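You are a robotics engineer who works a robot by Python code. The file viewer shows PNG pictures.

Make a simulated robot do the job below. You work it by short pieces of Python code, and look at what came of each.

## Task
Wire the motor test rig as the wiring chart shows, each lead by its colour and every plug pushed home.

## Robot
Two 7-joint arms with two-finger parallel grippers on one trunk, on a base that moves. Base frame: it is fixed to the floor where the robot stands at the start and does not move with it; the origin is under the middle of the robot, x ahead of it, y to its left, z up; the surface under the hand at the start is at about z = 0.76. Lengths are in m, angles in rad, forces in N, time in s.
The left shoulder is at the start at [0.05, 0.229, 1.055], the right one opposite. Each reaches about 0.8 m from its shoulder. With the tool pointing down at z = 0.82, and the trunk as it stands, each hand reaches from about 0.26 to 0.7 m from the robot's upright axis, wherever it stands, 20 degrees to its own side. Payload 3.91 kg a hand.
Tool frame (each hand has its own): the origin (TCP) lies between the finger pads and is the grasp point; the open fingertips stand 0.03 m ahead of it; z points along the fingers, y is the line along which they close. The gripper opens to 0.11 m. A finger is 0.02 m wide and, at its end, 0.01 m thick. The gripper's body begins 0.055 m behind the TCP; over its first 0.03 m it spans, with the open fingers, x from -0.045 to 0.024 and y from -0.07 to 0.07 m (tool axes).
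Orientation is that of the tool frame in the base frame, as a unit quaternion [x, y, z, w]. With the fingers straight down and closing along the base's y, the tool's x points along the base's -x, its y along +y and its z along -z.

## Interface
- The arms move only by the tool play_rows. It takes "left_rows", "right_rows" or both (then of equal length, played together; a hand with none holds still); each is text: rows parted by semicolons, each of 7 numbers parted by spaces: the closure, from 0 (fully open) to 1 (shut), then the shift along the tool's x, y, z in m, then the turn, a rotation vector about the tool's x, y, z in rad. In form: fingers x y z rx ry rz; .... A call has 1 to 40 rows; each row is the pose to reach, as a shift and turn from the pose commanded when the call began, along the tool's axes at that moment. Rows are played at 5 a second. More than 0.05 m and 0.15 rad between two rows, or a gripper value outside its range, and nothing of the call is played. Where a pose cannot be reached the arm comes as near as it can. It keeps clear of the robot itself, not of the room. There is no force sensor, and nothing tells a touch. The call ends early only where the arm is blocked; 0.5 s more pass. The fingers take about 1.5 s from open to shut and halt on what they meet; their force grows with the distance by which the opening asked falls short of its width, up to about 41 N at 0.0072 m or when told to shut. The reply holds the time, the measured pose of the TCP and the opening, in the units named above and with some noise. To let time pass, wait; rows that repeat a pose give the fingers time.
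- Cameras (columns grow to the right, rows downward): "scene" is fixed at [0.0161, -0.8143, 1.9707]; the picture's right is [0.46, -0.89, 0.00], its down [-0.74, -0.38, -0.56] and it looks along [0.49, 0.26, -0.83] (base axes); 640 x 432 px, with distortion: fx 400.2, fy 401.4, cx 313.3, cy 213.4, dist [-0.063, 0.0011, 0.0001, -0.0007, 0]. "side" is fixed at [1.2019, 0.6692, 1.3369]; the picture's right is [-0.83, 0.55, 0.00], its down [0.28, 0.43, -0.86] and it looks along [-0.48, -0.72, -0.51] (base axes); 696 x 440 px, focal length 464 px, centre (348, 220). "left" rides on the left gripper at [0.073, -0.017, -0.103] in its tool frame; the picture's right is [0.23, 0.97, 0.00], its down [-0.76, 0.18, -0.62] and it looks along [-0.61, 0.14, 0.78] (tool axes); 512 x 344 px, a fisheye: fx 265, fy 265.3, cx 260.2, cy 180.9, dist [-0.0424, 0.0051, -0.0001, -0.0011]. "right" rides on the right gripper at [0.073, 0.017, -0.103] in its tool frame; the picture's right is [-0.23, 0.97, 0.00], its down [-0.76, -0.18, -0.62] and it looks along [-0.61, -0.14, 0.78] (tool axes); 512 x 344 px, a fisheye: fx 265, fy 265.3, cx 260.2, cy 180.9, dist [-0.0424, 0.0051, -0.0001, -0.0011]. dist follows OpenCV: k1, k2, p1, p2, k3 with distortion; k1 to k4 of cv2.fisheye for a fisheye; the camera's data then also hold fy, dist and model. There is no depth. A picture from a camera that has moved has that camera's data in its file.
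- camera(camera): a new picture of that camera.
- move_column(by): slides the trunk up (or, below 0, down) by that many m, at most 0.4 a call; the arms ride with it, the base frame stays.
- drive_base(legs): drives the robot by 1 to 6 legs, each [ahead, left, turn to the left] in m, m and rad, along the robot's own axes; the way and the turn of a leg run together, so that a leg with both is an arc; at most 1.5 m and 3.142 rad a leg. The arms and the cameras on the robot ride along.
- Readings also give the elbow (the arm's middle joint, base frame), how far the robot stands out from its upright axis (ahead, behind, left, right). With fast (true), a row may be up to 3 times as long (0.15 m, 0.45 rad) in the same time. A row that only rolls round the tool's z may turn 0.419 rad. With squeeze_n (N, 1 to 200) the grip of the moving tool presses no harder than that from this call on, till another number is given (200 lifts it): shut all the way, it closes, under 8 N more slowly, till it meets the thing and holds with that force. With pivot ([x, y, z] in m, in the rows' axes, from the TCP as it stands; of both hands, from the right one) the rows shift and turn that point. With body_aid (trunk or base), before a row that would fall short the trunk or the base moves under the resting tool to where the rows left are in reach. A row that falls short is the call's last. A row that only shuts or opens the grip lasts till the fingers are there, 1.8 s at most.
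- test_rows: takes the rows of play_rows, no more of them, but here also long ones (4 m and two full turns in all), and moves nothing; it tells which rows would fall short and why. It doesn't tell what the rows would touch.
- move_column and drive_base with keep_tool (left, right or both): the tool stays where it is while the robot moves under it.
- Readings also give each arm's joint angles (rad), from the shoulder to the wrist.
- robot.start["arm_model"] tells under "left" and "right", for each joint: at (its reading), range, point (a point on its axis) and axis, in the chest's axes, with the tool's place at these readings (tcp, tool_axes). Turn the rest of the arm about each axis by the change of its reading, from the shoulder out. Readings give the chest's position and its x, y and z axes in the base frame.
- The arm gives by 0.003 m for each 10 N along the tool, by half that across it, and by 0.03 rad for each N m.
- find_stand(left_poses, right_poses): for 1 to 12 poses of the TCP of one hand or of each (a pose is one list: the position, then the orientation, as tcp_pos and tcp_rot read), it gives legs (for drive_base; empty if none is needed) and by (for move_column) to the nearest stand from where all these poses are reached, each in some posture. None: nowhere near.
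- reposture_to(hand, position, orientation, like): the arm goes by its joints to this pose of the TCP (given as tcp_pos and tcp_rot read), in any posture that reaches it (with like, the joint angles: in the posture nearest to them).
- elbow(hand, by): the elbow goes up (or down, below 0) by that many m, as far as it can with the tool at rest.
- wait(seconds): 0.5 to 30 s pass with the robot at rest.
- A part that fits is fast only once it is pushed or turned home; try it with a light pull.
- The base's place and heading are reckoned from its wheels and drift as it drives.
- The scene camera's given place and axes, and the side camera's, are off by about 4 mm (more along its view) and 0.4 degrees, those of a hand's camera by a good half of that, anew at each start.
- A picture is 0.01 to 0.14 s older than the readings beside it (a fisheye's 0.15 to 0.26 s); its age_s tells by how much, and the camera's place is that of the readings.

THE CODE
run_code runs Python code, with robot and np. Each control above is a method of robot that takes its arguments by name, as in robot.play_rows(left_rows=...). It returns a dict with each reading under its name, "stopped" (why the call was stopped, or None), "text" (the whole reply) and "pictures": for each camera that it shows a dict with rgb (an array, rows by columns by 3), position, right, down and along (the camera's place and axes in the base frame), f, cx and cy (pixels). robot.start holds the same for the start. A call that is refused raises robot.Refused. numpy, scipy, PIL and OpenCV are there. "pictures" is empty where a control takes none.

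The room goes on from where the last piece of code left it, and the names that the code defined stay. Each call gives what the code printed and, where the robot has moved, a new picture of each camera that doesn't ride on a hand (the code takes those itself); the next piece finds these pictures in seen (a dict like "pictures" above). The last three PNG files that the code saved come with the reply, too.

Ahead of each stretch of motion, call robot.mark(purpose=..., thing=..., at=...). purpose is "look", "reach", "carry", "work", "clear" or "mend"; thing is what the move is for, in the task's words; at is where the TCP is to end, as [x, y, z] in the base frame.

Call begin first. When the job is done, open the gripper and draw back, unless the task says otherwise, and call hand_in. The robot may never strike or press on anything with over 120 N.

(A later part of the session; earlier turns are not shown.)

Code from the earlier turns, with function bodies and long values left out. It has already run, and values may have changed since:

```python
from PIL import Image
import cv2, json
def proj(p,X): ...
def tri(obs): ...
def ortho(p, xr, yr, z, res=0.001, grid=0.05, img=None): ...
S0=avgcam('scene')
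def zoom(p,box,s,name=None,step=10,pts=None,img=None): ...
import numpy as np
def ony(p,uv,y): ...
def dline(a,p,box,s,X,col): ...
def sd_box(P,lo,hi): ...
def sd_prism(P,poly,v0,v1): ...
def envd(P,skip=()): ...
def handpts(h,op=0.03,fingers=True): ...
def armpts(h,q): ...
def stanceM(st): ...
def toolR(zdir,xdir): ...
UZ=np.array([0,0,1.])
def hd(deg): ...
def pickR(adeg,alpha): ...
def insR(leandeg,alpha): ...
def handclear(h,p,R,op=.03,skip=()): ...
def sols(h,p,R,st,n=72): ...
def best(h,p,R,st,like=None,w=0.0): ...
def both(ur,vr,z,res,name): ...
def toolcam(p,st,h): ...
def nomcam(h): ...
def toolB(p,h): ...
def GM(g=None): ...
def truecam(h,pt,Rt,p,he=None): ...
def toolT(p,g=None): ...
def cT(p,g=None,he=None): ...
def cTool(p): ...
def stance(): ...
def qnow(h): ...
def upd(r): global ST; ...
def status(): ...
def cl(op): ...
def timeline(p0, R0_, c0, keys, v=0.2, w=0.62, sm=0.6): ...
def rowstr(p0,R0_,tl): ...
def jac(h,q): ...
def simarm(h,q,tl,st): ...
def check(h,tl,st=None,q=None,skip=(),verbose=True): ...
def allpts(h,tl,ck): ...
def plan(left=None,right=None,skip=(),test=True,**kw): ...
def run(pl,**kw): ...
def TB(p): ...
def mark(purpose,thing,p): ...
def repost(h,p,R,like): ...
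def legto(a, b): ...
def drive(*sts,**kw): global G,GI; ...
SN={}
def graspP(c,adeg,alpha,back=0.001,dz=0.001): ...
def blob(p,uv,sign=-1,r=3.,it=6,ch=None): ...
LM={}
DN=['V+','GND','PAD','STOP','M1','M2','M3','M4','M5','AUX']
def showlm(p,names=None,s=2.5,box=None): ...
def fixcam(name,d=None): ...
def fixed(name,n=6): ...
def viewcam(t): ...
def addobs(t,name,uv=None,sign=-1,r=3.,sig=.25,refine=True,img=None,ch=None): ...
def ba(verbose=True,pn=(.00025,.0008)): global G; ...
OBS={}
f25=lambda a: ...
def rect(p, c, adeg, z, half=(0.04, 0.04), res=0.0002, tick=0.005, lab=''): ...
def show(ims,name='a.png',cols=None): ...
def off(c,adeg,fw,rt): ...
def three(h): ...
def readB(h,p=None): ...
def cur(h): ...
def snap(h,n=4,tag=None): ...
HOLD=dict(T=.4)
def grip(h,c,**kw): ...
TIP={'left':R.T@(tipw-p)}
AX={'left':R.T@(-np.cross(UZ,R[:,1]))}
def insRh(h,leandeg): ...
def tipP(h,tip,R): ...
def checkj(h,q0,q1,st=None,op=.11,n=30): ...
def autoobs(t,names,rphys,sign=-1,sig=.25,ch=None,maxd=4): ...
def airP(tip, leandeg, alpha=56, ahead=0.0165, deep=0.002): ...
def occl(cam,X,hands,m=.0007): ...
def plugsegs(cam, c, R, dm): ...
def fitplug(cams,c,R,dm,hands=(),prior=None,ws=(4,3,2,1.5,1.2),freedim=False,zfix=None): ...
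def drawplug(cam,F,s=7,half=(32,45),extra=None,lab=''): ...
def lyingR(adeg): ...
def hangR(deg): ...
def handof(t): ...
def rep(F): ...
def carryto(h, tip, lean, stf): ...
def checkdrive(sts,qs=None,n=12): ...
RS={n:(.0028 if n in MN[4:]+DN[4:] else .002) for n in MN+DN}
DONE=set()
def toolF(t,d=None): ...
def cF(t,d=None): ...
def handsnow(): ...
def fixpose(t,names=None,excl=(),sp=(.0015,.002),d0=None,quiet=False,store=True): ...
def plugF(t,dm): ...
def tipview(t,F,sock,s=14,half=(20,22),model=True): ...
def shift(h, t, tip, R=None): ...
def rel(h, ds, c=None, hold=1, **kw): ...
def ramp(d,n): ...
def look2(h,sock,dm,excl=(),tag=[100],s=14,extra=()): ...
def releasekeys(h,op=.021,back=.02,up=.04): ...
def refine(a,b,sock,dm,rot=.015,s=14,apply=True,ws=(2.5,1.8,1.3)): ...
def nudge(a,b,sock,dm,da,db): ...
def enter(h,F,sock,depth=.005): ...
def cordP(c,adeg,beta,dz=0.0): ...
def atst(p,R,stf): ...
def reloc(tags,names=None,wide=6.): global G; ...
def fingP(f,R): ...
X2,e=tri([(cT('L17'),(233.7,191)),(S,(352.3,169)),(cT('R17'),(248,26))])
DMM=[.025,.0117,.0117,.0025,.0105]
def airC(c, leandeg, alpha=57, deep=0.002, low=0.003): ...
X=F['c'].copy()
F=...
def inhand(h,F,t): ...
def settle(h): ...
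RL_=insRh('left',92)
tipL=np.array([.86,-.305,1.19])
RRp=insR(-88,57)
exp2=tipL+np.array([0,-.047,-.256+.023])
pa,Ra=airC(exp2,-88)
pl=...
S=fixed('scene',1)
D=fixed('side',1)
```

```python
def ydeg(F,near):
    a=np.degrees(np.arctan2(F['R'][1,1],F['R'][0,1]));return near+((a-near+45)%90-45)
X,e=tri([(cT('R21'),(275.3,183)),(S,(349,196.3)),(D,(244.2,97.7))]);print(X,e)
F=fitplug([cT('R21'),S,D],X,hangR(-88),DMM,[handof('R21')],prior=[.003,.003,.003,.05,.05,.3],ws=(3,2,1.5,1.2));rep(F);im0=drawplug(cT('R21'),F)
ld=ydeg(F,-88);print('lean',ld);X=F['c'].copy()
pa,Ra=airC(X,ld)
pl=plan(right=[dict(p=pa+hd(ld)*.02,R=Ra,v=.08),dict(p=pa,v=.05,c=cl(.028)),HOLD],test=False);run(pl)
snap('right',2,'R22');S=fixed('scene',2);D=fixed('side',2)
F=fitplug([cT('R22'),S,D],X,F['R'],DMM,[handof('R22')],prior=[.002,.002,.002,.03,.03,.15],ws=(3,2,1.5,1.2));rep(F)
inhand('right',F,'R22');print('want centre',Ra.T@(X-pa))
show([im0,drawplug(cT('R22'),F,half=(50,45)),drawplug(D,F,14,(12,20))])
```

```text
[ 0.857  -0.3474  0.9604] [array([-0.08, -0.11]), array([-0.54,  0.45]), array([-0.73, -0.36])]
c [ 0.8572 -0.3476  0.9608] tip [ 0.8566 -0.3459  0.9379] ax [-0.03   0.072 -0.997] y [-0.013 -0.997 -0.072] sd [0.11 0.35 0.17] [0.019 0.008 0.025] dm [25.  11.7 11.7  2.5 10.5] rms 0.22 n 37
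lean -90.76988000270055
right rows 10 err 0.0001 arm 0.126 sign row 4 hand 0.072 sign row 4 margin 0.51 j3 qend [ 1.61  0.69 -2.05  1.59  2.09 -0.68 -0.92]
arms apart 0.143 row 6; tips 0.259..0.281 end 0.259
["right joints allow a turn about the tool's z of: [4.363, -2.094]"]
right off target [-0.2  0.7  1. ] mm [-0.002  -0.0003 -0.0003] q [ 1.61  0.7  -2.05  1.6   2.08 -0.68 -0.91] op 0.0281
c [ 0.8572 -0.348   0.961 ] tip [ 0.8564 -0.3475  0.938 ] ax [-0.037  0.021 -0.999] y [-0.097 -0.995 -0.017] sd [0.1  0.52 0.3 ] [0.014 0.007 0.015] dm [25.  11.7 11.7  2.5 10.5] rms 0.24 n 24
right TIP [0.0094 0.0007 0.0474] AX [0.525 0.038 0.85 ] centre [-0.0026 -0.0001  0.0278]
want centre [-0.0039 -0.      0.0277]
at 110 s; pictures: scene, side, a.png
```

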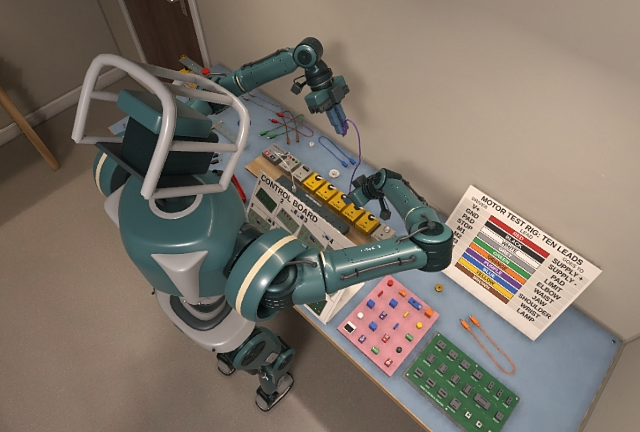

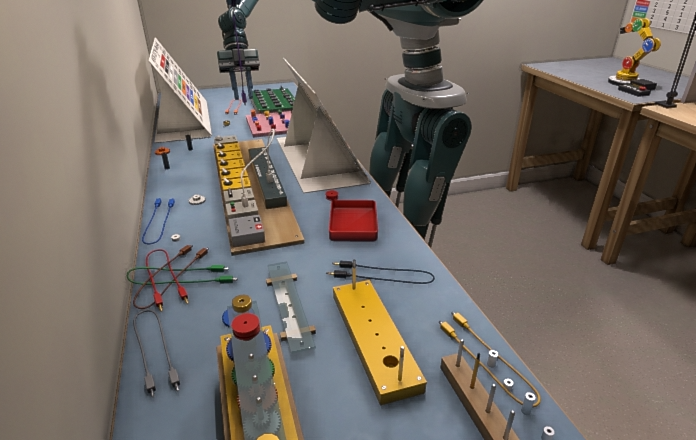

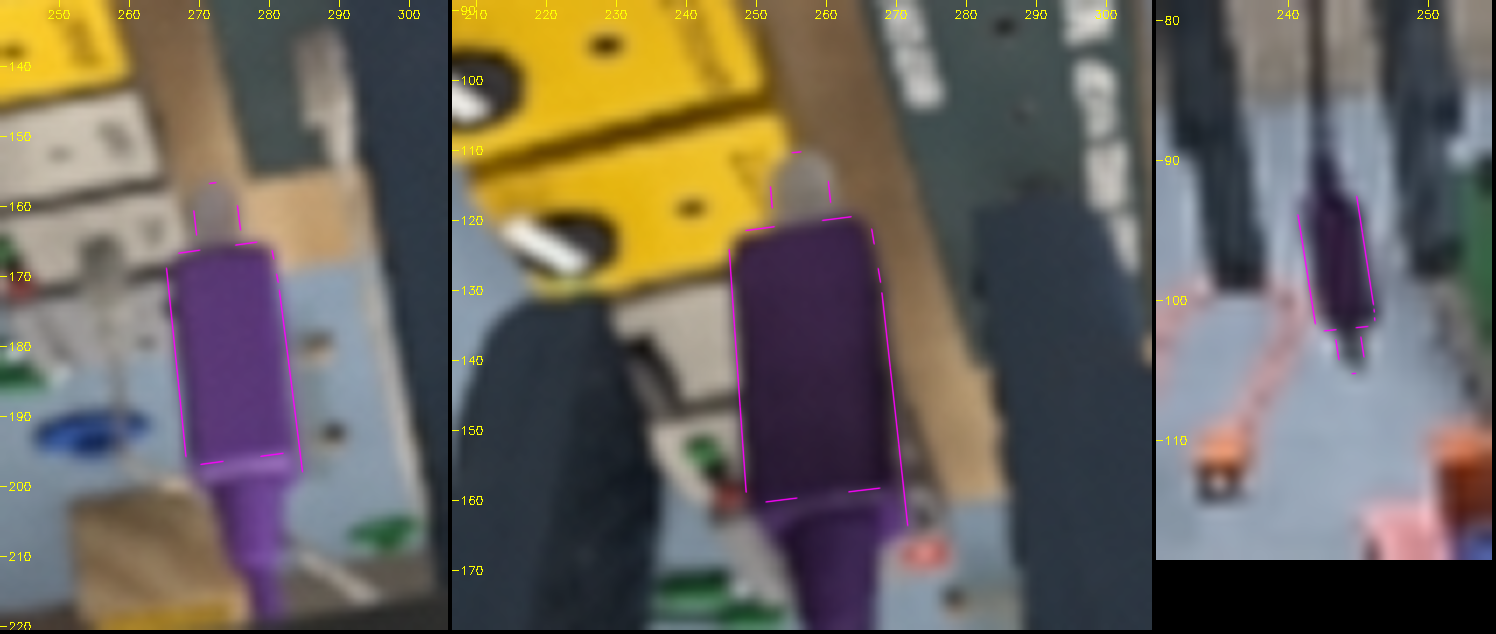

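```python
grip('right',1.0);settle('right')
mark('carry','purple lead',tipP('right',LM['jaw'],insRh('right',-95)))
upd(robot.elbow(hand='left',by=0.17));print(qnow('left'))
RL_=insRh('left',68);RR_=insRh('right',-95)
pl=plan(left=[dict(p=tipP('left',LM['M3']+[0.01,-.02,.22],RL_),R=RL_,v=.16),dict(p=tipP('left',LM['M3']+UZ*.045,RL_),v=.14),HOLD],
        right=[dict(T=.6),dict(p=tipP('right',LM['jaw']+UZ*.05,RR_),R=RR_,v=.08),dict(p=tipP('right',LM['jaw']+UZ*.007,RR_),v=.05),HOLD],test=False,skip=('knobs',))
for h,n,R_ in(('left','M3',RL_),('right','jaw',RR_)): check(h,[(tipP(h,LM[n]-UZ*.012,R_),R_,1)],q=pl[h]['ck']['Q'][-1],skip=('knobs',))
show([ortho(cT('R21'),(.80,.96),(-.36,-.16),.802,.0002,0)],'b.png')
```

```text
right opening 0.0107 t 110.5
[ 2.122  0.276 -2.035  1.367  2.587 -0.995 -0.852]
left rows 20 err 0.0002 arm 0.086 sign row 14 hand 0.059 sign row 14 margin 0.28 j5 qend [ 1.4   0.25 -2.1   1.06  2.43 -0.91 -1.65]
right rows 20 err 0.0003 arm 0.075 sign row 16 hand 0.039 mods row 17 margin 0.52 j3 qend [ 1.26  0.57 -1.93  1.09  2.22 -0.7  -1.28]
arms apart 0.116 row 4; tips 0.159..0.256 end 0.179
left rows 1 err 0.0000 arm 0.051 sign row 0 hand 0.020 driver row 0 margin 0.43 j5 qend [ 1.25  0.17 -2.08  0.85  2.44 -0.92 -1.77]
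right rows 1 err 0.0000 arm 0.061 sign row 0 hand 0.020 mods row 0 margin 0.63 j5 qend [ 1.21  0.54 -1.91  1.02  2.24 -0.7  -1.33]
at 112 s; pictures: scene, side, b.png
```

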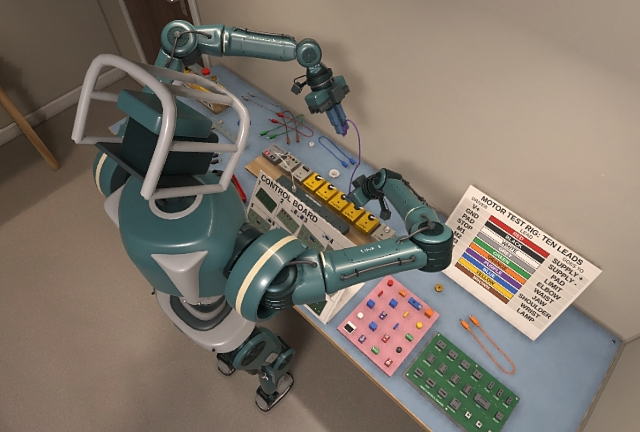

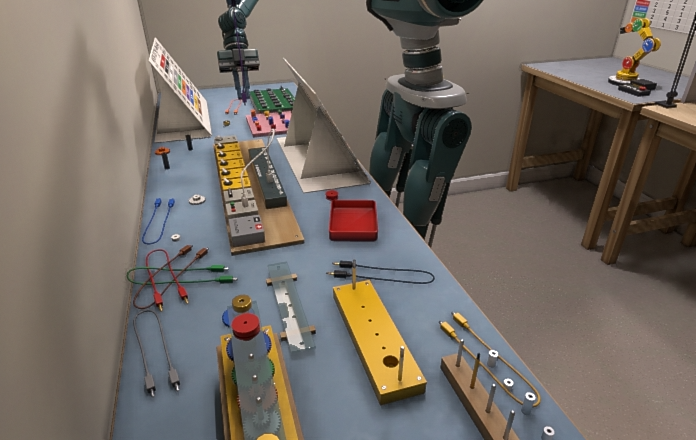

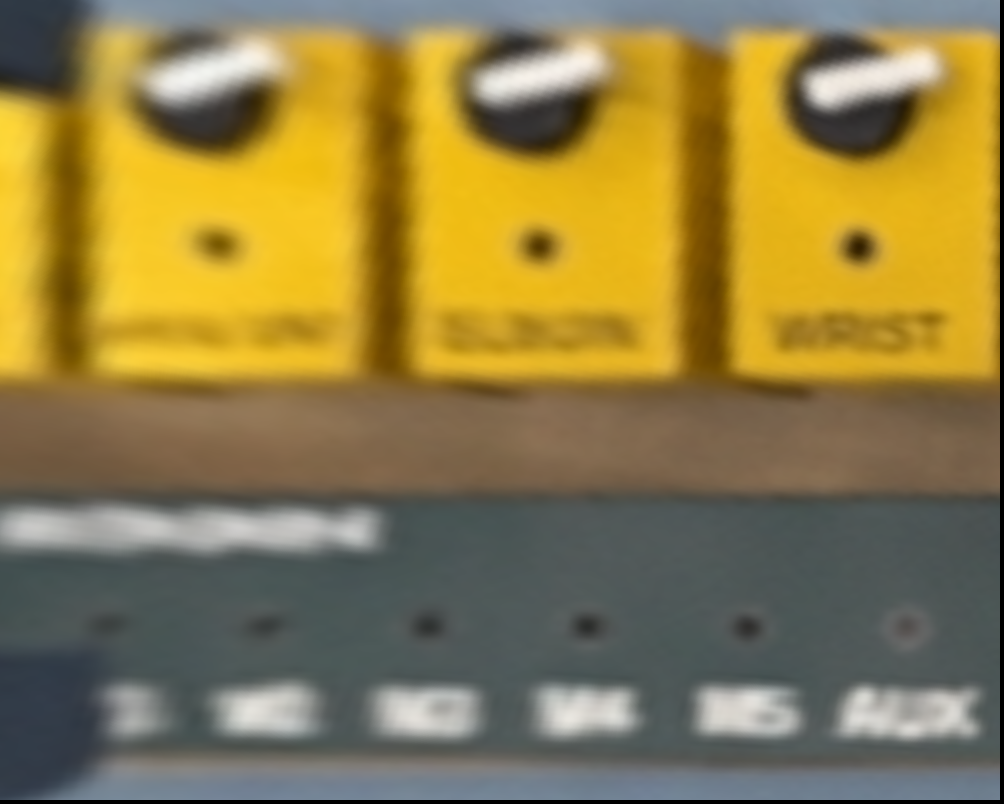

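```python
sw={'wrist':'waist','waist':'wrist'}
LM={sw.get(k,k):v for k,v in LM.items()};OBS={(t,sw.get(n,n)):v for (t,n),v in OBS.items()}
MN=['sup+','sup-','pad','limit','waist','shoulder','elbow','wrist','jaw','lamp']
SAMEZ=[MN[2:],MN[:2],DN,['yh%d'%i for i in range(5)]+['ys%d'%i for i in range(4)],['scL','scR']];EVEN=[DN,MN[4:9]]
for t in SN: SN[t].pop('ob',None)
a1=ortho(cF('R104'),(.875,.96),(-.235,-.04),.802,.0002,0);a2=ortho(cT('R13'),(.875,.96),(-.50,-.10),.802,.0003,0);a3=ortho(cT('L16'),(.875,.96),(-.50,-.23),.802,.0003,0)
# chart, rectified
src=np.float32([[469.7,184.6],[601.5,270.5],[533.3,340.5],[422.7,257]]);Hm=cv2.getPerspectiveTransform(src,np.float32([[0,0],[900,0],[900,620],[0,620]]))
a4=cv2.warpPerspective(S0['rgb'],Hm,(900,620),flags=cv2.INTER_LANCZOS4)
show([a1,a2,a3],'a.png',1);show([a4],'b.png')
print({n:LM[n].round(4).tolist() for n in MN})
```

```text
{'sup+': [0.9098, 0.0936, 0.8022], 'sup-': [0.9098, 0.0617, 0.8022], 'pad': [0.91, -0.0072, 0.8022], 'limit': [0.91, -0.0752, 0.8022], 'waist': [0.91, -0.1392, 0.8022], 'shoulder': [0.91, -0.2031, 0.8022], 'elbow': [0.91, -0.2671, 0.8022], 'wrist': [0.91, -0.3311, 0.8022], 'jaw': [0.91, -0.395, 0.8022], 'lamp': [0.91, -0.465, 0.8022]}
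at 112 s; pictures: a.png, b.png
```

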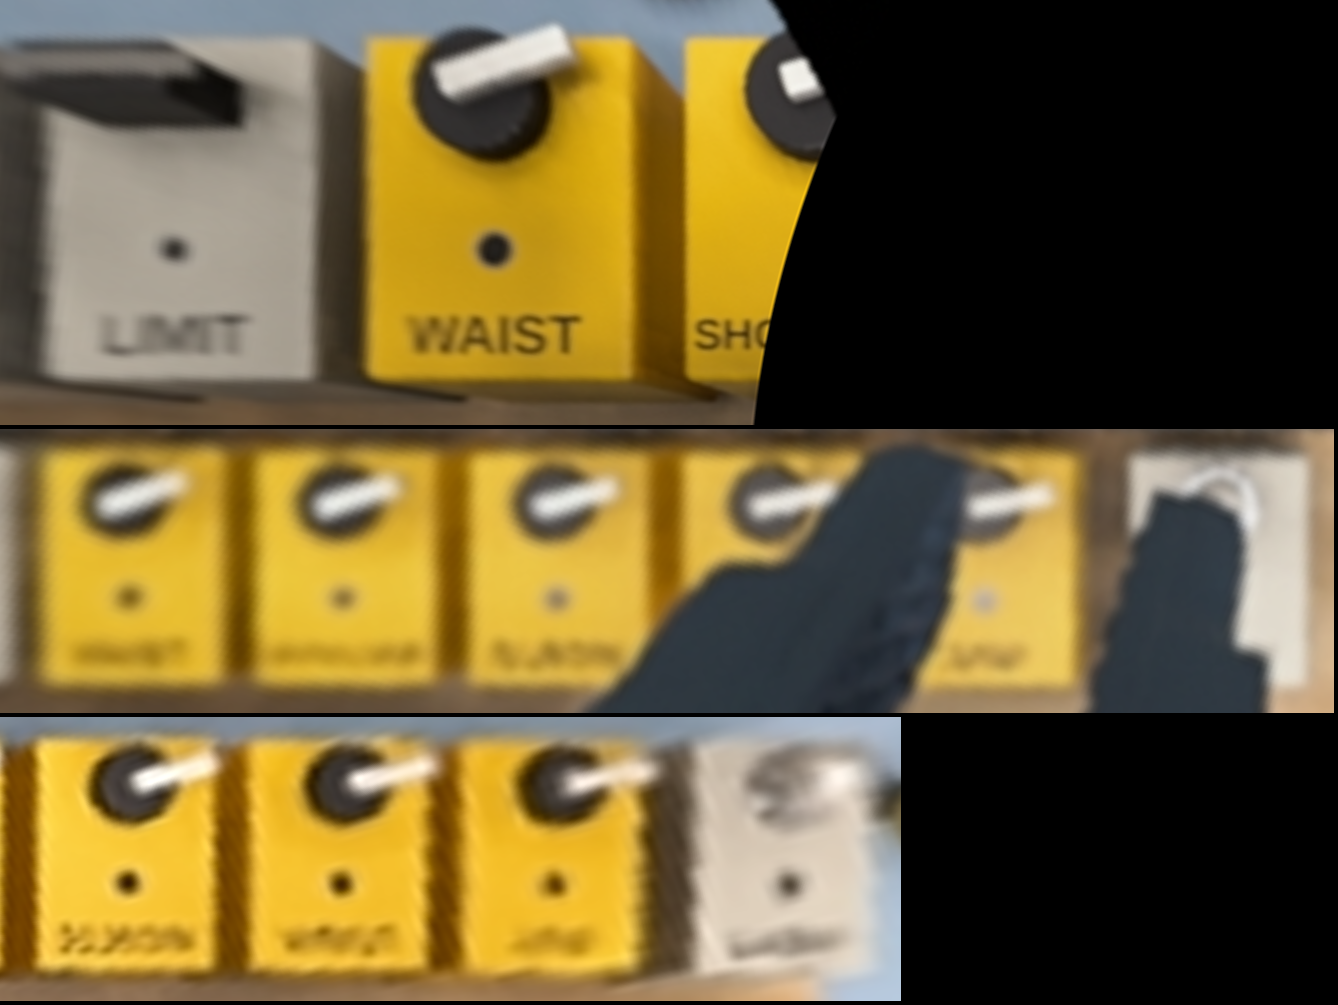

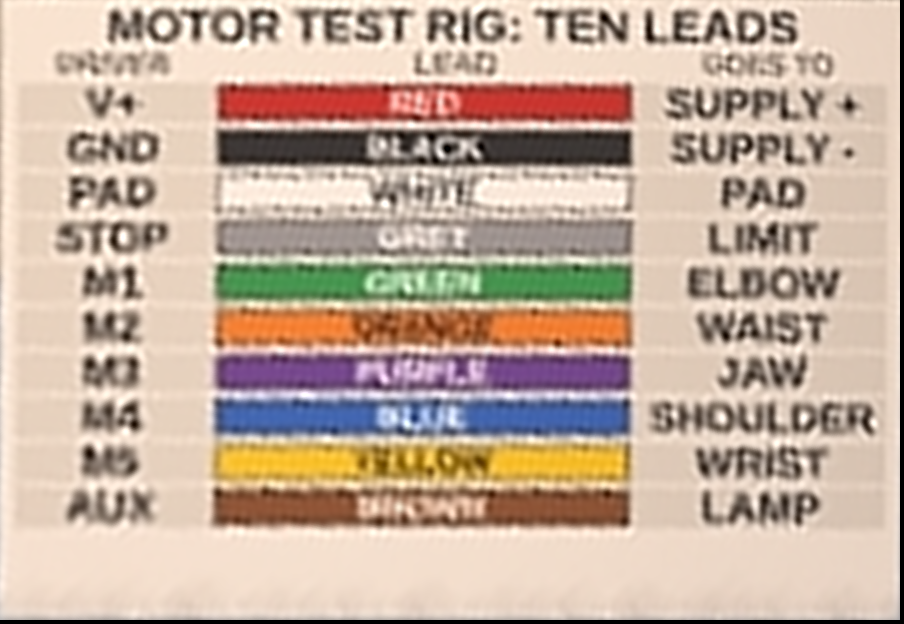

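```python
run(pl)
a,b,F=look2('right','jaw',DMM)
F=refine(a,b,'jaw',DMM);status()
show([showlm(cF(a),MN+DN,2),showlm(cF(b),MN+DN,2)],'b.png',1)
```

```text
["left joints allow a turn about the tool's z of: [1.396, -4.712]", "right joints allow a turn about the tool's z of: [4.538, -1.745]"]
left off target [-0.7 -0.   1.2] mm [0.0004 0.0024 0.0002] q [ 1.34  0.27 -1.98  1.05  2.29 -0.96 -1.6 ] op 0.0108
right off target [-1.3  1.3 -1.2] mm [ 0.0048 -0.0003  0.0048] q [ 1.23  0.57 -1.9   1.08  2.2  -0.7  -1.29] op 0.0107
R108 fix [ 1.4  0.2  0.1 -1.5 -0.4  2.4] {'lamp': 0.03, 'M3': 0.66, 'M4': 0.52, 'M5': 0.12, 'AUX': 0.12}
L108 fix [ 0.2  1.  -0.2 -1.4  0.2  2. ] {'shoulder': 0.17, 'elbow': 0.06, 'wrist': 0.06, 'M2': 0.36, 'M3': 0.12, 'M4': 0.09, 'M5': 0.08}
tip-socket mm [0.06 1.73 5.94] ax [ 0.001  0.003 -1.   ]
shift [ 0.12  1.72 -1.14] sd [0.1  0.22 0.15] rms 0.25 n [9, 12] tip-socket [0.18 3.45 4.79] ax [ 0.003 -0.003 -1.   ]
TIP [0.0086 0.     0.0493] [ 0.5303 -0.0025  0.8478]
t 116.4 stance [ 0.3556 -0.2904  0.0774  1.2766]
left p [ 0.8407 -0.2271  0.8933] z [-0.21  -0.514 -0.832] x [ 0.31   0.772 -0.555] op 0.0108 q [ 1.34  0.27 -1.98  1.05  2.29 -0.96 -1.6 ] armclr 0.084 sign
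right p [ 0.9073 -0.4105  0.8533] z [ 0.044  0.528 -0.848] x [-0.07  -0.845 -0.53 ] op 0.0107 q [ 1.23  0.57 -1.9   1.08  2.2  -0.7  -1.29] armclr 0.074 sign
at 116 s; pictures: scene, side, a.png, b.png
```

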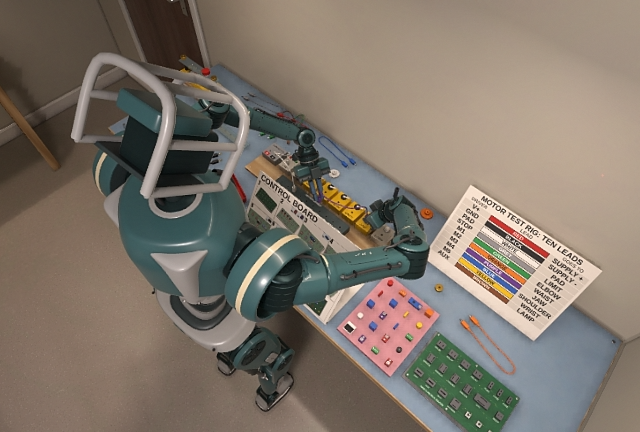

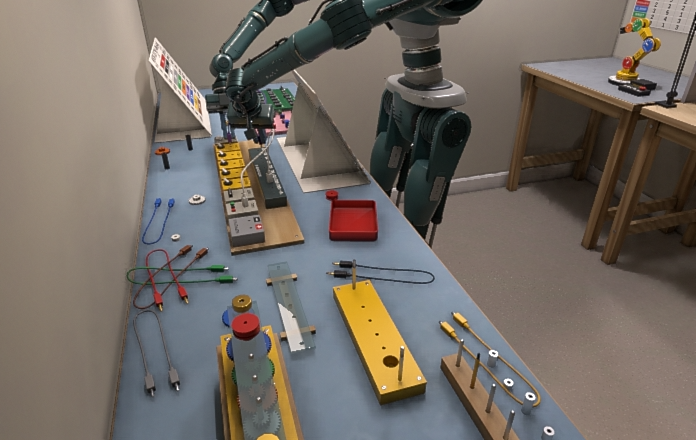

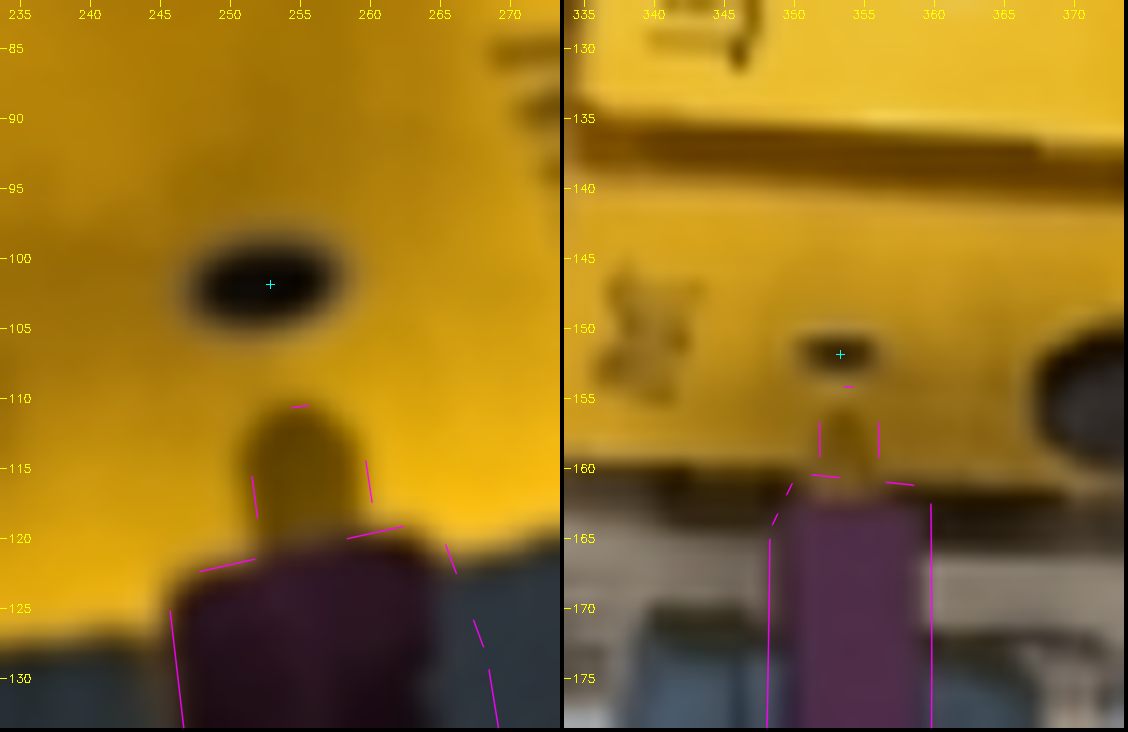

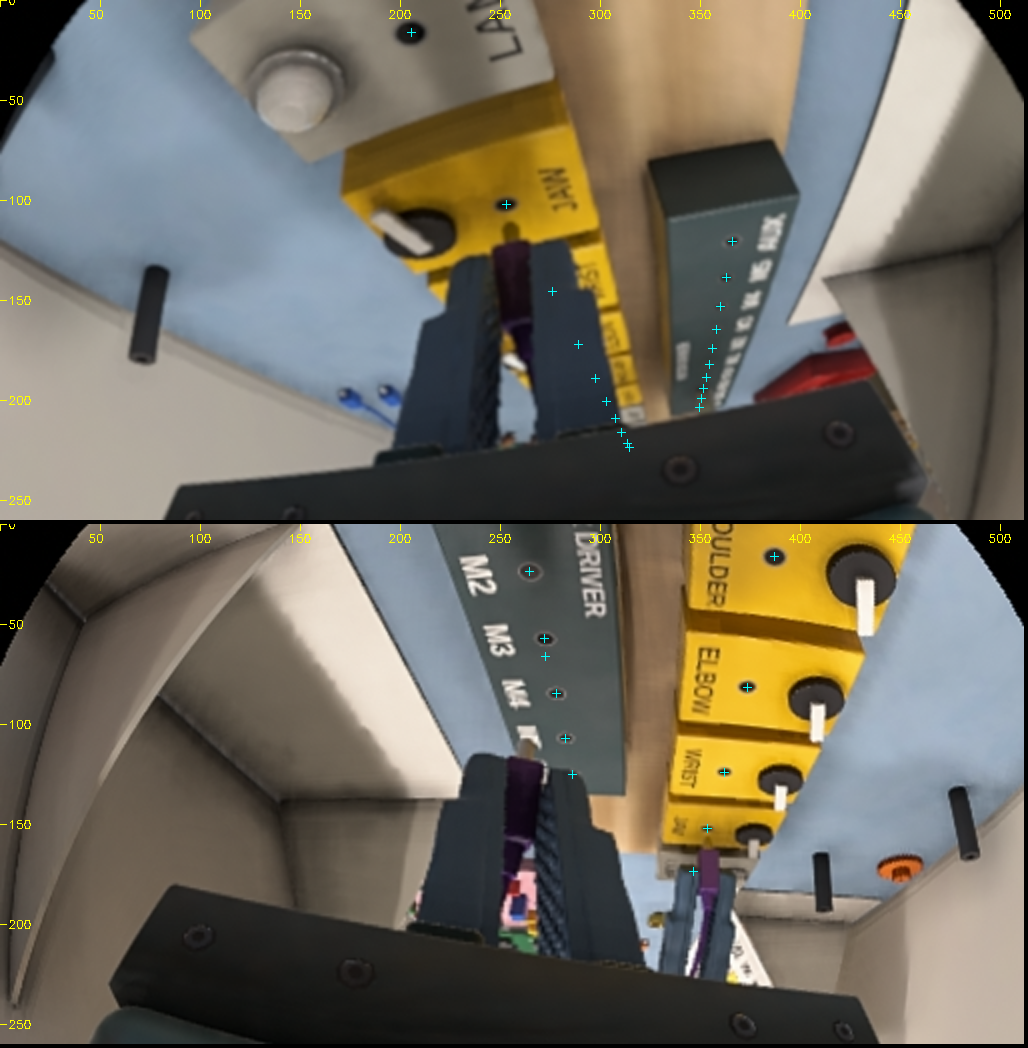

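```python
F=nudge(a,b,'jaw',DMM,(0,0),(0.1,1.8))
show([tipview(a,F,'jaw',12,(18,20)),tipview(b,F,'jaw',12,(18,20))])
```

```text
shift [-0.   -1.83  1.31] [array([-0.6 ,  0.34]), array([-0.32, -0.13])] tip-socket [0.17 1.62 6.11]
at 116 s; pictures: a.png
```

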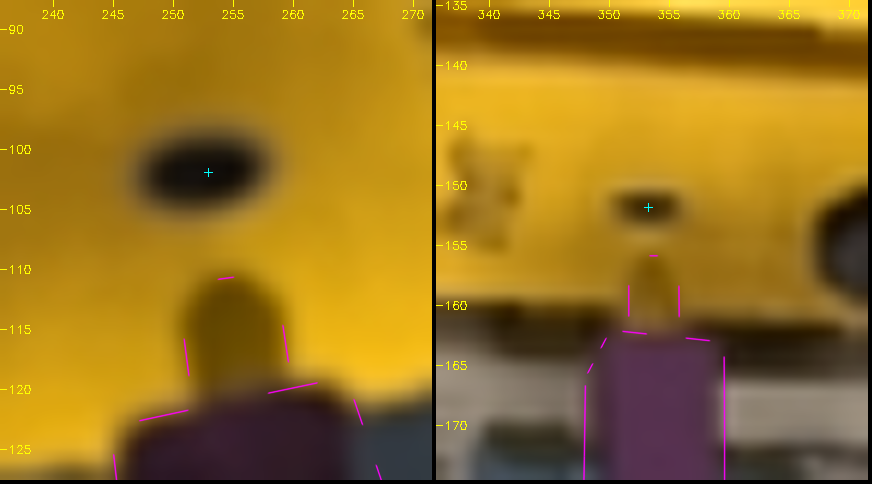

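```python
def plugin(h,sock,dm,F,stage=0,cmd=None):
    global CMDZ
    lp=dm[4];ims=[]
    def lk(lab):
        a,b,F=look2(h,sock,dm,s=9);im=np.array(Image.open('a.png'));cv2.putText(im,lab,(40,380),0,.6,(255,255,0),2);ims.append(im);e=F['tip']-LM[sock];return a,b,F,e
    mark('work',THING,cur(h)[0]-UZ*((F['tip']-LM[sock])[2]+lp))
    if stage==0:
        enter(h,F,sock,.0055);CMDZ=-.0055
        a,b,F,e=lk('entered')
        if e[2]>-.0024 or np.hypot(e[0],e[1])>.0015: show(ims,cols=2);print('NOT IN');return a,b,F,False
    else: e=F['tip']-LM[sock]
    dz=-(lp+e[2])-.0035;rel(h,ramp([-e[0]*.5,-e[1]*.5,dz],4),hold=2);CMDZ+=dz
    a,b,F,e=lk('home');z0=e[2]
    if e[2]>-lp+.001: show(ims,cols=2);print('NOT HOME');return a,b,F,False
    up=(e[2]-CMDZ)+.0017;rel(h,ramp([0,0,up],3),hold=2);CMDZ+=up
    a,b,F,e=lk('pulled');show(ims,cols=2)
    ok=e[2]-z0<.0005;print('HOLDS' if ok else 'CAME OUT')
    if ok: DONE.add(sock)
    return a,b,F,ok
THING='purple lead'
F['tip']=F['tip']+[-.0003,0,0]
a,b,F,ok=plugin('right','jaw',DMM,F)
```

```text
right moved [ 1.5 -2.8 -8. ] asked [  0.1  -1.6 -11.6] op 0.0107 t 117.9
R109 fix [ 0.   1.  -0.7 -1.6 -0.8  1.9] {'lamp': 0.04, 'M3': 0.45, 'M4': 0.08, 'M5': 0.06, 'AUX': 0.09}
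L109 fix [ 0.   1.1  0.  -1.3  0.3  1.7] {'shoulder': 0.11, 'elbow': 0.05, 'wrist': 0.03, 'M2': 0.39, 'M3': 0.07, 'M4': 0.14, 'M5': 0.19}
tip-socket mm [ 0.38 -0.19 -2.61] ax [ 0.004  0.002 -1.   ]
right moved [ 0.   1.  -7.7] asked [ -0.2   0.1 -11.4] op 0.0107 t 119.2
R110 fix [ 0.1  0.2 -0.4 -0.4 -0.3  0.8] {'lamp': 0.01, 'M4': 0.07, 'M5': 0.14, 'AUX': 0.03}
L110 fix [-0.9  0.2 -0.4  0.9  0.7 -1.9] {'sup+': 0.39, 'shoulder': 0.58, 'elbow': 0.09, 'wrist': 0.11, 'M2': 0.96, 'M3': 0.17, 'M4': 0.1, 'M5': 0.19}
tip-socket mm [ 0.45  0.08 -9.97] ax [ 0.003  0.003 -1.   ]
right moved [0.  0.2 0.2] asked [0.  0.  8.6] op 0.0107 t 120.3
R111 fix [ 0.2  0.2 -0.5 -0.5 -0.3  0.9] {'lamp': 0.01, 'M4': 0.54, 'M5': 0.13, 'AUX': 0.02}
L111 fix [ 1.   0.9 -0.5 -1.   0.5  2.1] {'shoulder': 0.15, 'elbow': 0.04, 'wrist': 0.03, 'M2': 0.26, 'M3': 0.14, 'M4': 0.02, 'M5': 0.06}
tip-socket mm [ 0.49  0.02 -9.96] ax [ 0.001 -0.003 -1.   ]
HOLDS
at 120 s; pictures: scene, side, a.png
```

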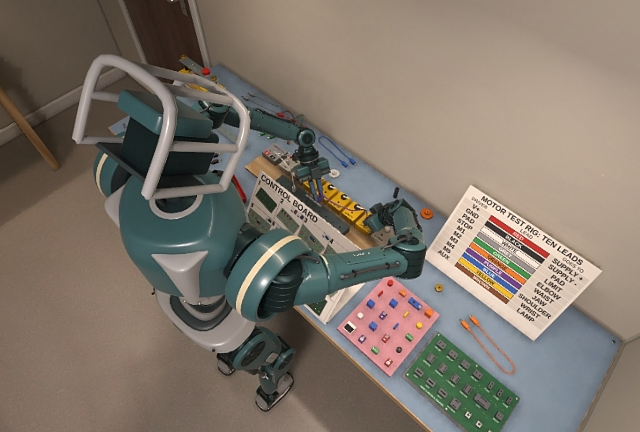

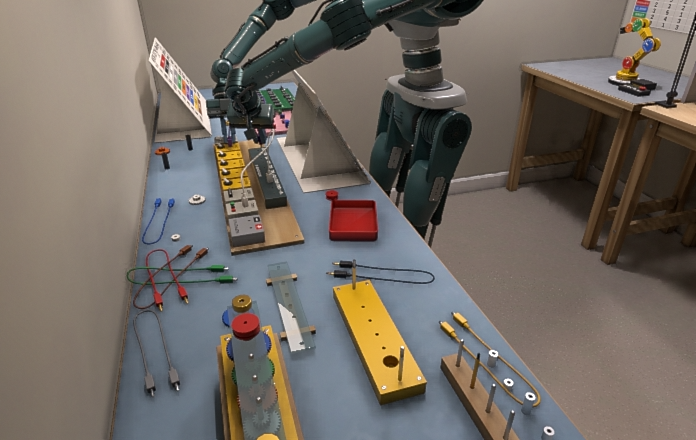

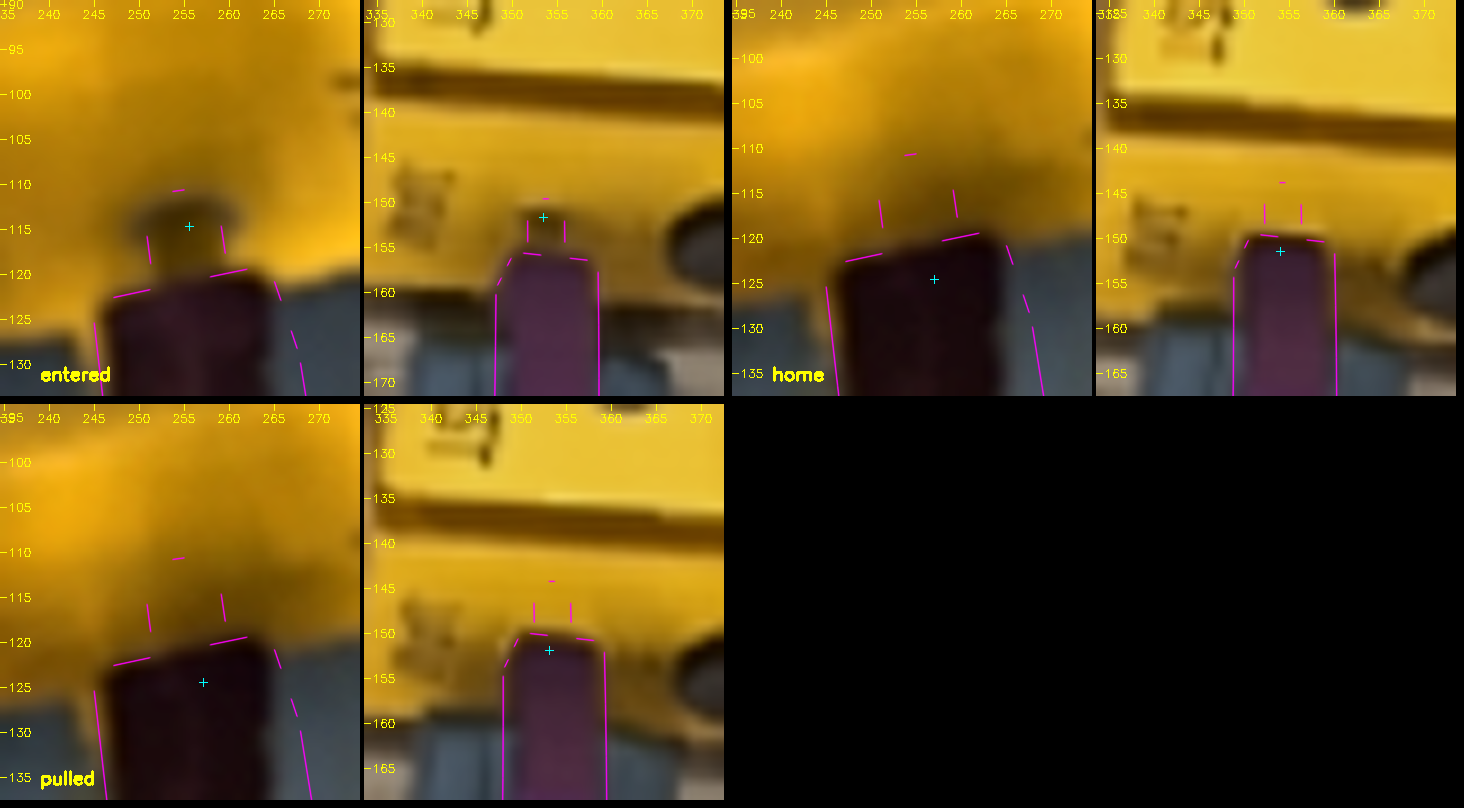

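```python
def hover2(h,sock,dm,tv,R,other=True,H=.0065,keysO=None,minarm=.03):
    o='right' if h=='left' else 'left'
    pt,Rt=shift(h,tv,LM[sock]+UZ*H,R)
    k={h:[dict(p=pt+UZ*.015,R=Rt,v=.06),dict(p=pt,v=.04),HOLD],o:keysO or releasekeys(o)}
    pl=plan(**k,test=False,skip=('knobs',));assert min(pl[x]['ck']['arm'] for x in pl)>minarm
    mark('carry',THING,pt);run(pl)
    return hoverlook(h,sock,dm)
def hoverlook(h,sock,dm,tag=[200]):
    o='right' if h=='left' else 'left';tag[0]+=1;a,b='%s%d'%(h[0].upper(),tag[0]),'%s%d'%(o[0].upper(),tag[0])
    snap(h,5,a);snap(o,5,b);hn=handsnow();SN[a]['hands']=SN[b]['hands']=hn
    for t in(a,b): fixpose(t,excl=[sock]);
    F=plugF(a,dm)
    for t in(a,b):
        c=cF(t);u=proj(c,LM[sock]);r=np.linalg.norm(proj(c,LM[sock]+[RS[sock],0,0])-u);bb,pk=blob(c,u,-1,r+1.2)
        print(t,'socket seen - marked px',None if bb is None else (bb-u).round(2),'pk',round(pk))
    print('tip-socket mm',((F['tip']-LM[sock])*1e3).round(2),'ax',F['ax'].round(3),'arm clr',[round(check(x,[(*cur(x),1)],verbose=False)['arm'],3) for x in('left','right')])
    show([tipview(a,F,sock,14,(20,22)),tipview(b,F,sock,14,(20,22))]);return a,b,F
a,b,F=hover2('left','M3',DMM,b,RL_)
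```

```text
left rows 10 err 0.0002 arm 0.059 sign row 6 hand 0.039 driver row 6 margin 0.57 j5 qend [ 1.26  0.23 -1.97  0.94  2.29 -0.95 -1.67]
right rows 10 err 0.0002 arm 0.063 sign row 2 hand 0.022 mods row 3 margin 0.61 j5 qend [ 1.31  0.65 -1.95  1.17  2.23 -0.73 -1.28]
arms apart 0.164 row 4; tips 0.176..0.194 end 0.194
["left joints allow a turn about the tool's z of: [1.396, -4.887]", "right joints allow a turn about the tool's z of: [4.538, -1.745]"]
left off target [ 1.9  1.  -1.1] mm [0.     0.0029 0.0025] q [ 1.25  0.22 -1.98  0.92  2.31 -0.96 -1.68] op 0.0108
right off target [ 0.1 -2.4  2. ] mm [ 0.0013 -0.0011  0.0009] q [ 1.31  0.66 -1.92  1.18  2.2  -0.74 -1.27] op 0.0205
L201 fix [-1.1  0.6 -0.3 -1.  -0.5  1.7] {'shoulder': 0.08, 'elbow': 0.08, 'wrist': 0.05, 'M1': 0.08, 'M2': 0.13}
R201 fix [ 0.2  0.9 -0.9 -0.6 -0.3  0.9] {'lamp': 0.01, 'M4': 0.31, 'M5': 0.19, 'AUX': 0.13}
L201 socket seen - marked px [-0.05 -2.  ] pk 27
R201 socket seen - marked px [-2.61  6.54] pk 6
tip-socket mm [-0.27  0.73  5.64] ax [-0.002 -0.    -1.   ] arm clr [np.float64(0.059), np.float64(0.095)]
at 123 s; pictures: scene, side, a.png
```

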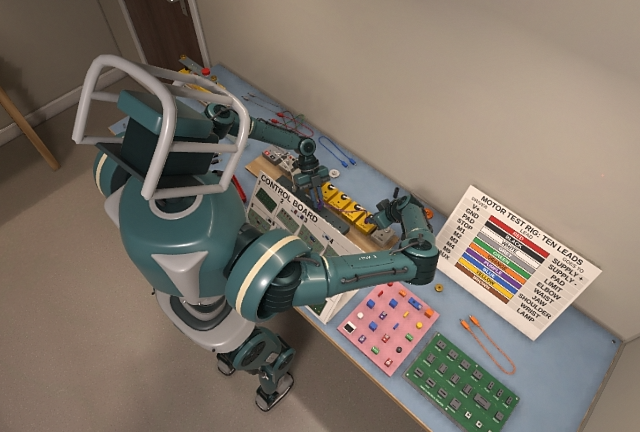

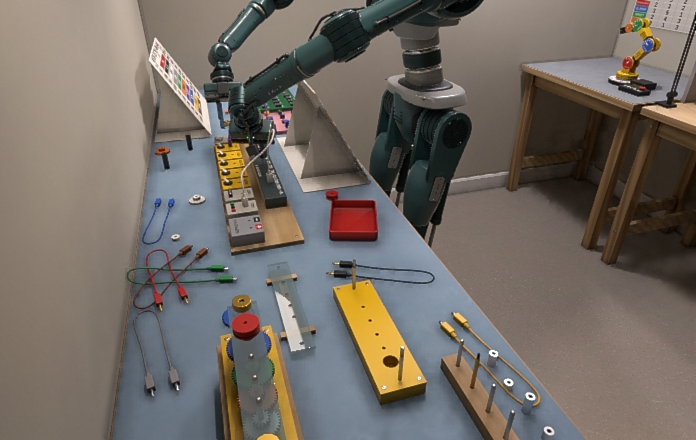

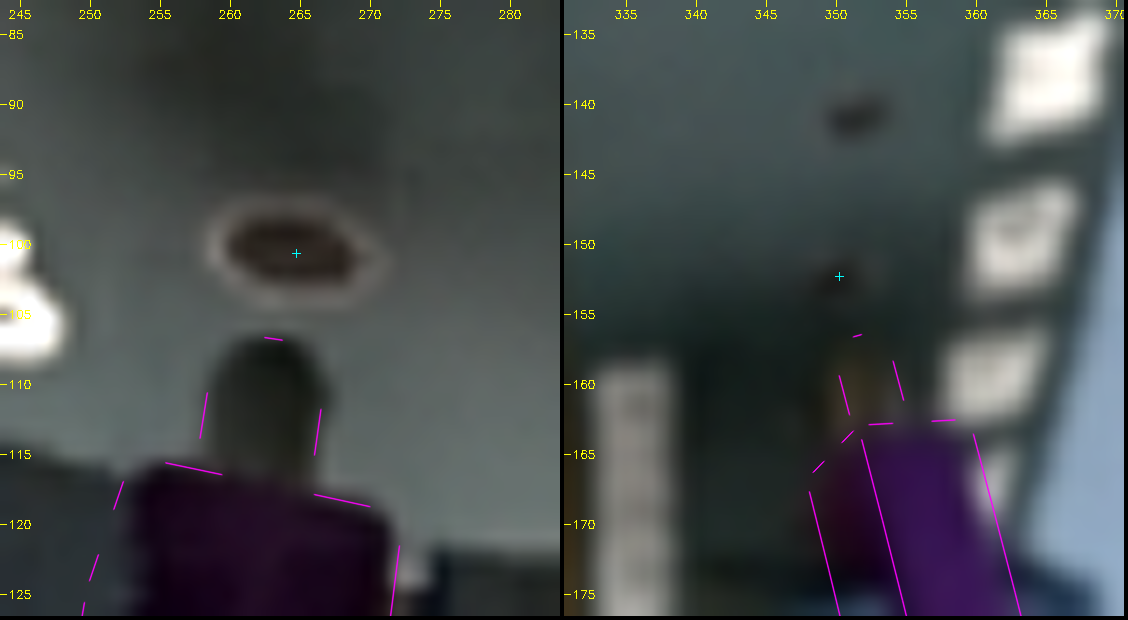

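```python
F=nudge(a,b,'M3',DMM,(0.25,0),(-.5,.5))
a,b,F,ok=plugin('left','M3',DMM,F)
```

```text
shift [0.5  0.65 0.33] [array([ 0.3, -0.1]), array([0.15, 0.03])] tip-socket [0.23 1.38 5.97]
left moved [ -1.2  -1.4 -10.7] asked [ -0.2  -1.4 -11.5] op 0.0108 t 124.1
L112 fix [-0.1  0.4  0.7 -0.2  1.4  2.7] {'shoulder': 0.15, 'elbow': 0.07, 'wrist': 0.06, 'M1': 0.3, 'M2': 0.07}
R112 fix [ 0.5  1.3  0.3 -0.8 -0.6  1. ] {'lamp': 0.05, 'M4': 0.14, 'M5': 0.2, 'AUX': 0.15}
tip-socket mm [ 0.12 -0.34 -3.77] ax [-0.001 -0.002 -1.   ]
left moved [ 0.2 -0.3 -5.1] asked [ -0.1   0.2 -10.2] op 0.0108 t 125.4
L113 fix [-0.3  0.8 -0.7 -0.5 -1.4  1.5] {'shoulder': 0.07, 'elbow': 0.11, 'wrist': 0.1, 'M1': 1.38, 'M2': 0.18}
R113 fix [ 0.3  1.3  0.5 -1.2 -0.7  2. ] {'lamp': 0.07, 'M4': 0.19, 'M5': 0.09, 'AUX': 0.05}
tip-socket mm [  0.21  -0.21 -10.25] ax [ 0.001 -0.003 -1.   ]
left moved [-0.  -0.3  0.2] asked [0.  0.  7.2] op 0.0108 t 126.5
L114 fix [-0.3  0.8 -0.7 -0.1 -1.2  1.1] {'shoulder': 0.05, 'elbow': 0.07, 'wrist': 0.08, 'M1': 1.49, 'M2': 0.15}
R114 fix [ 0.4  1.3  0.1 -1.  -0.6  0.6] {'lamp': 0.05, 'M4': 0.22, 'M5': 0.14, 'AUX': 0.24}
tip-socket mm [  0.21  -0.18 -10.18] ax [ 0.002  0.004 -1.   ]
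HOLDS
at 127 s; pictures: scene, side, a.png
```

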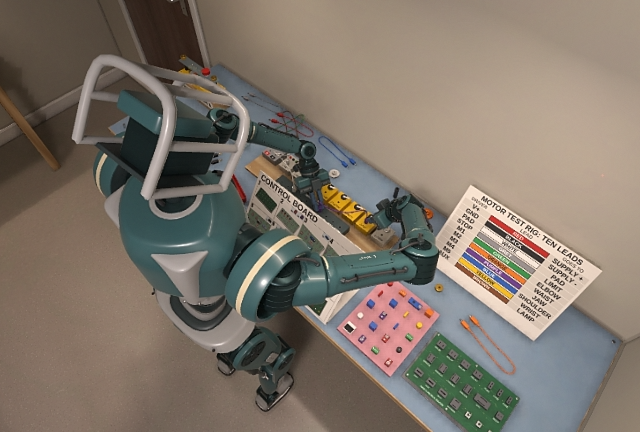

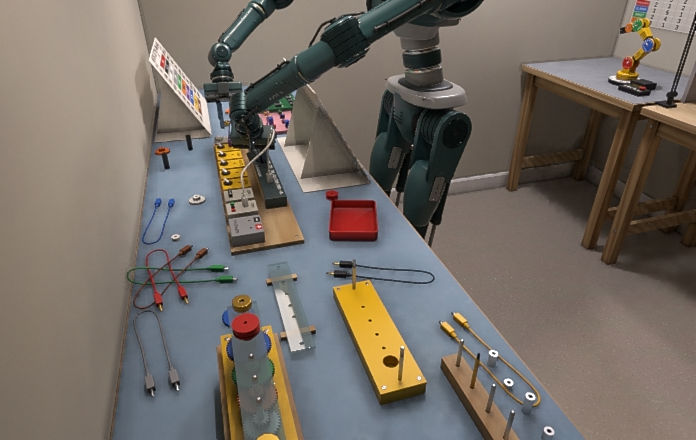

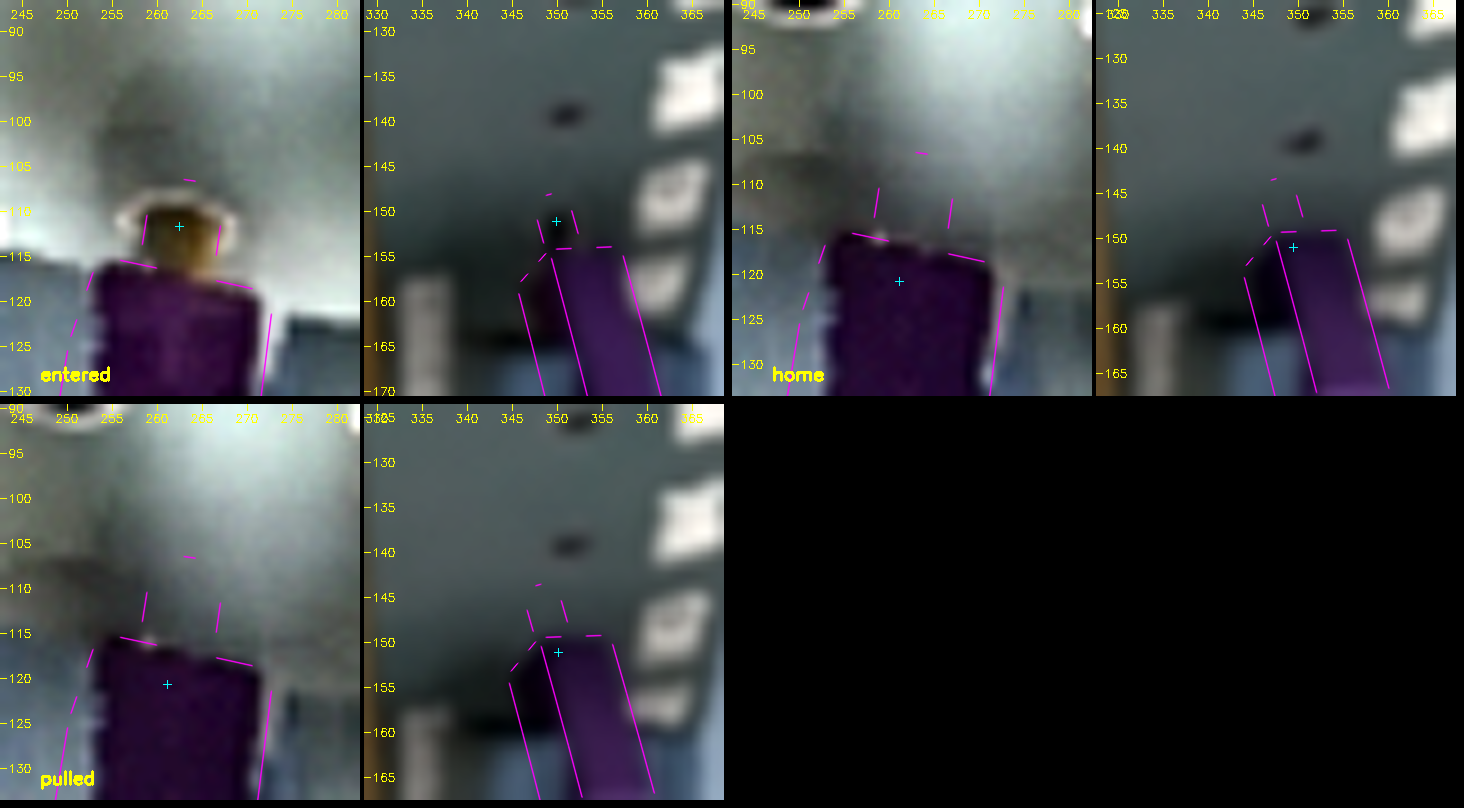

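```python
DMM=[.025,.0117,.0117,.0025,.0102]
Sx=fixcam('scene');Sx['rgb']=S0['rgb']
show([ortho(Sx,(.5,1.22),(-1.35,-.5),.765,.0007,.05)],'a.png')
show([ortho(cF('R13'),(.75,.98),(-1.05,-.7),.766,.0005,.05),ortho(cT('R1b'),(.75,.98),(-1.05,-.7),.766,.0005,.05)],'b.png')
```

```text
at 127 s; pictures: a.png, b.png
```

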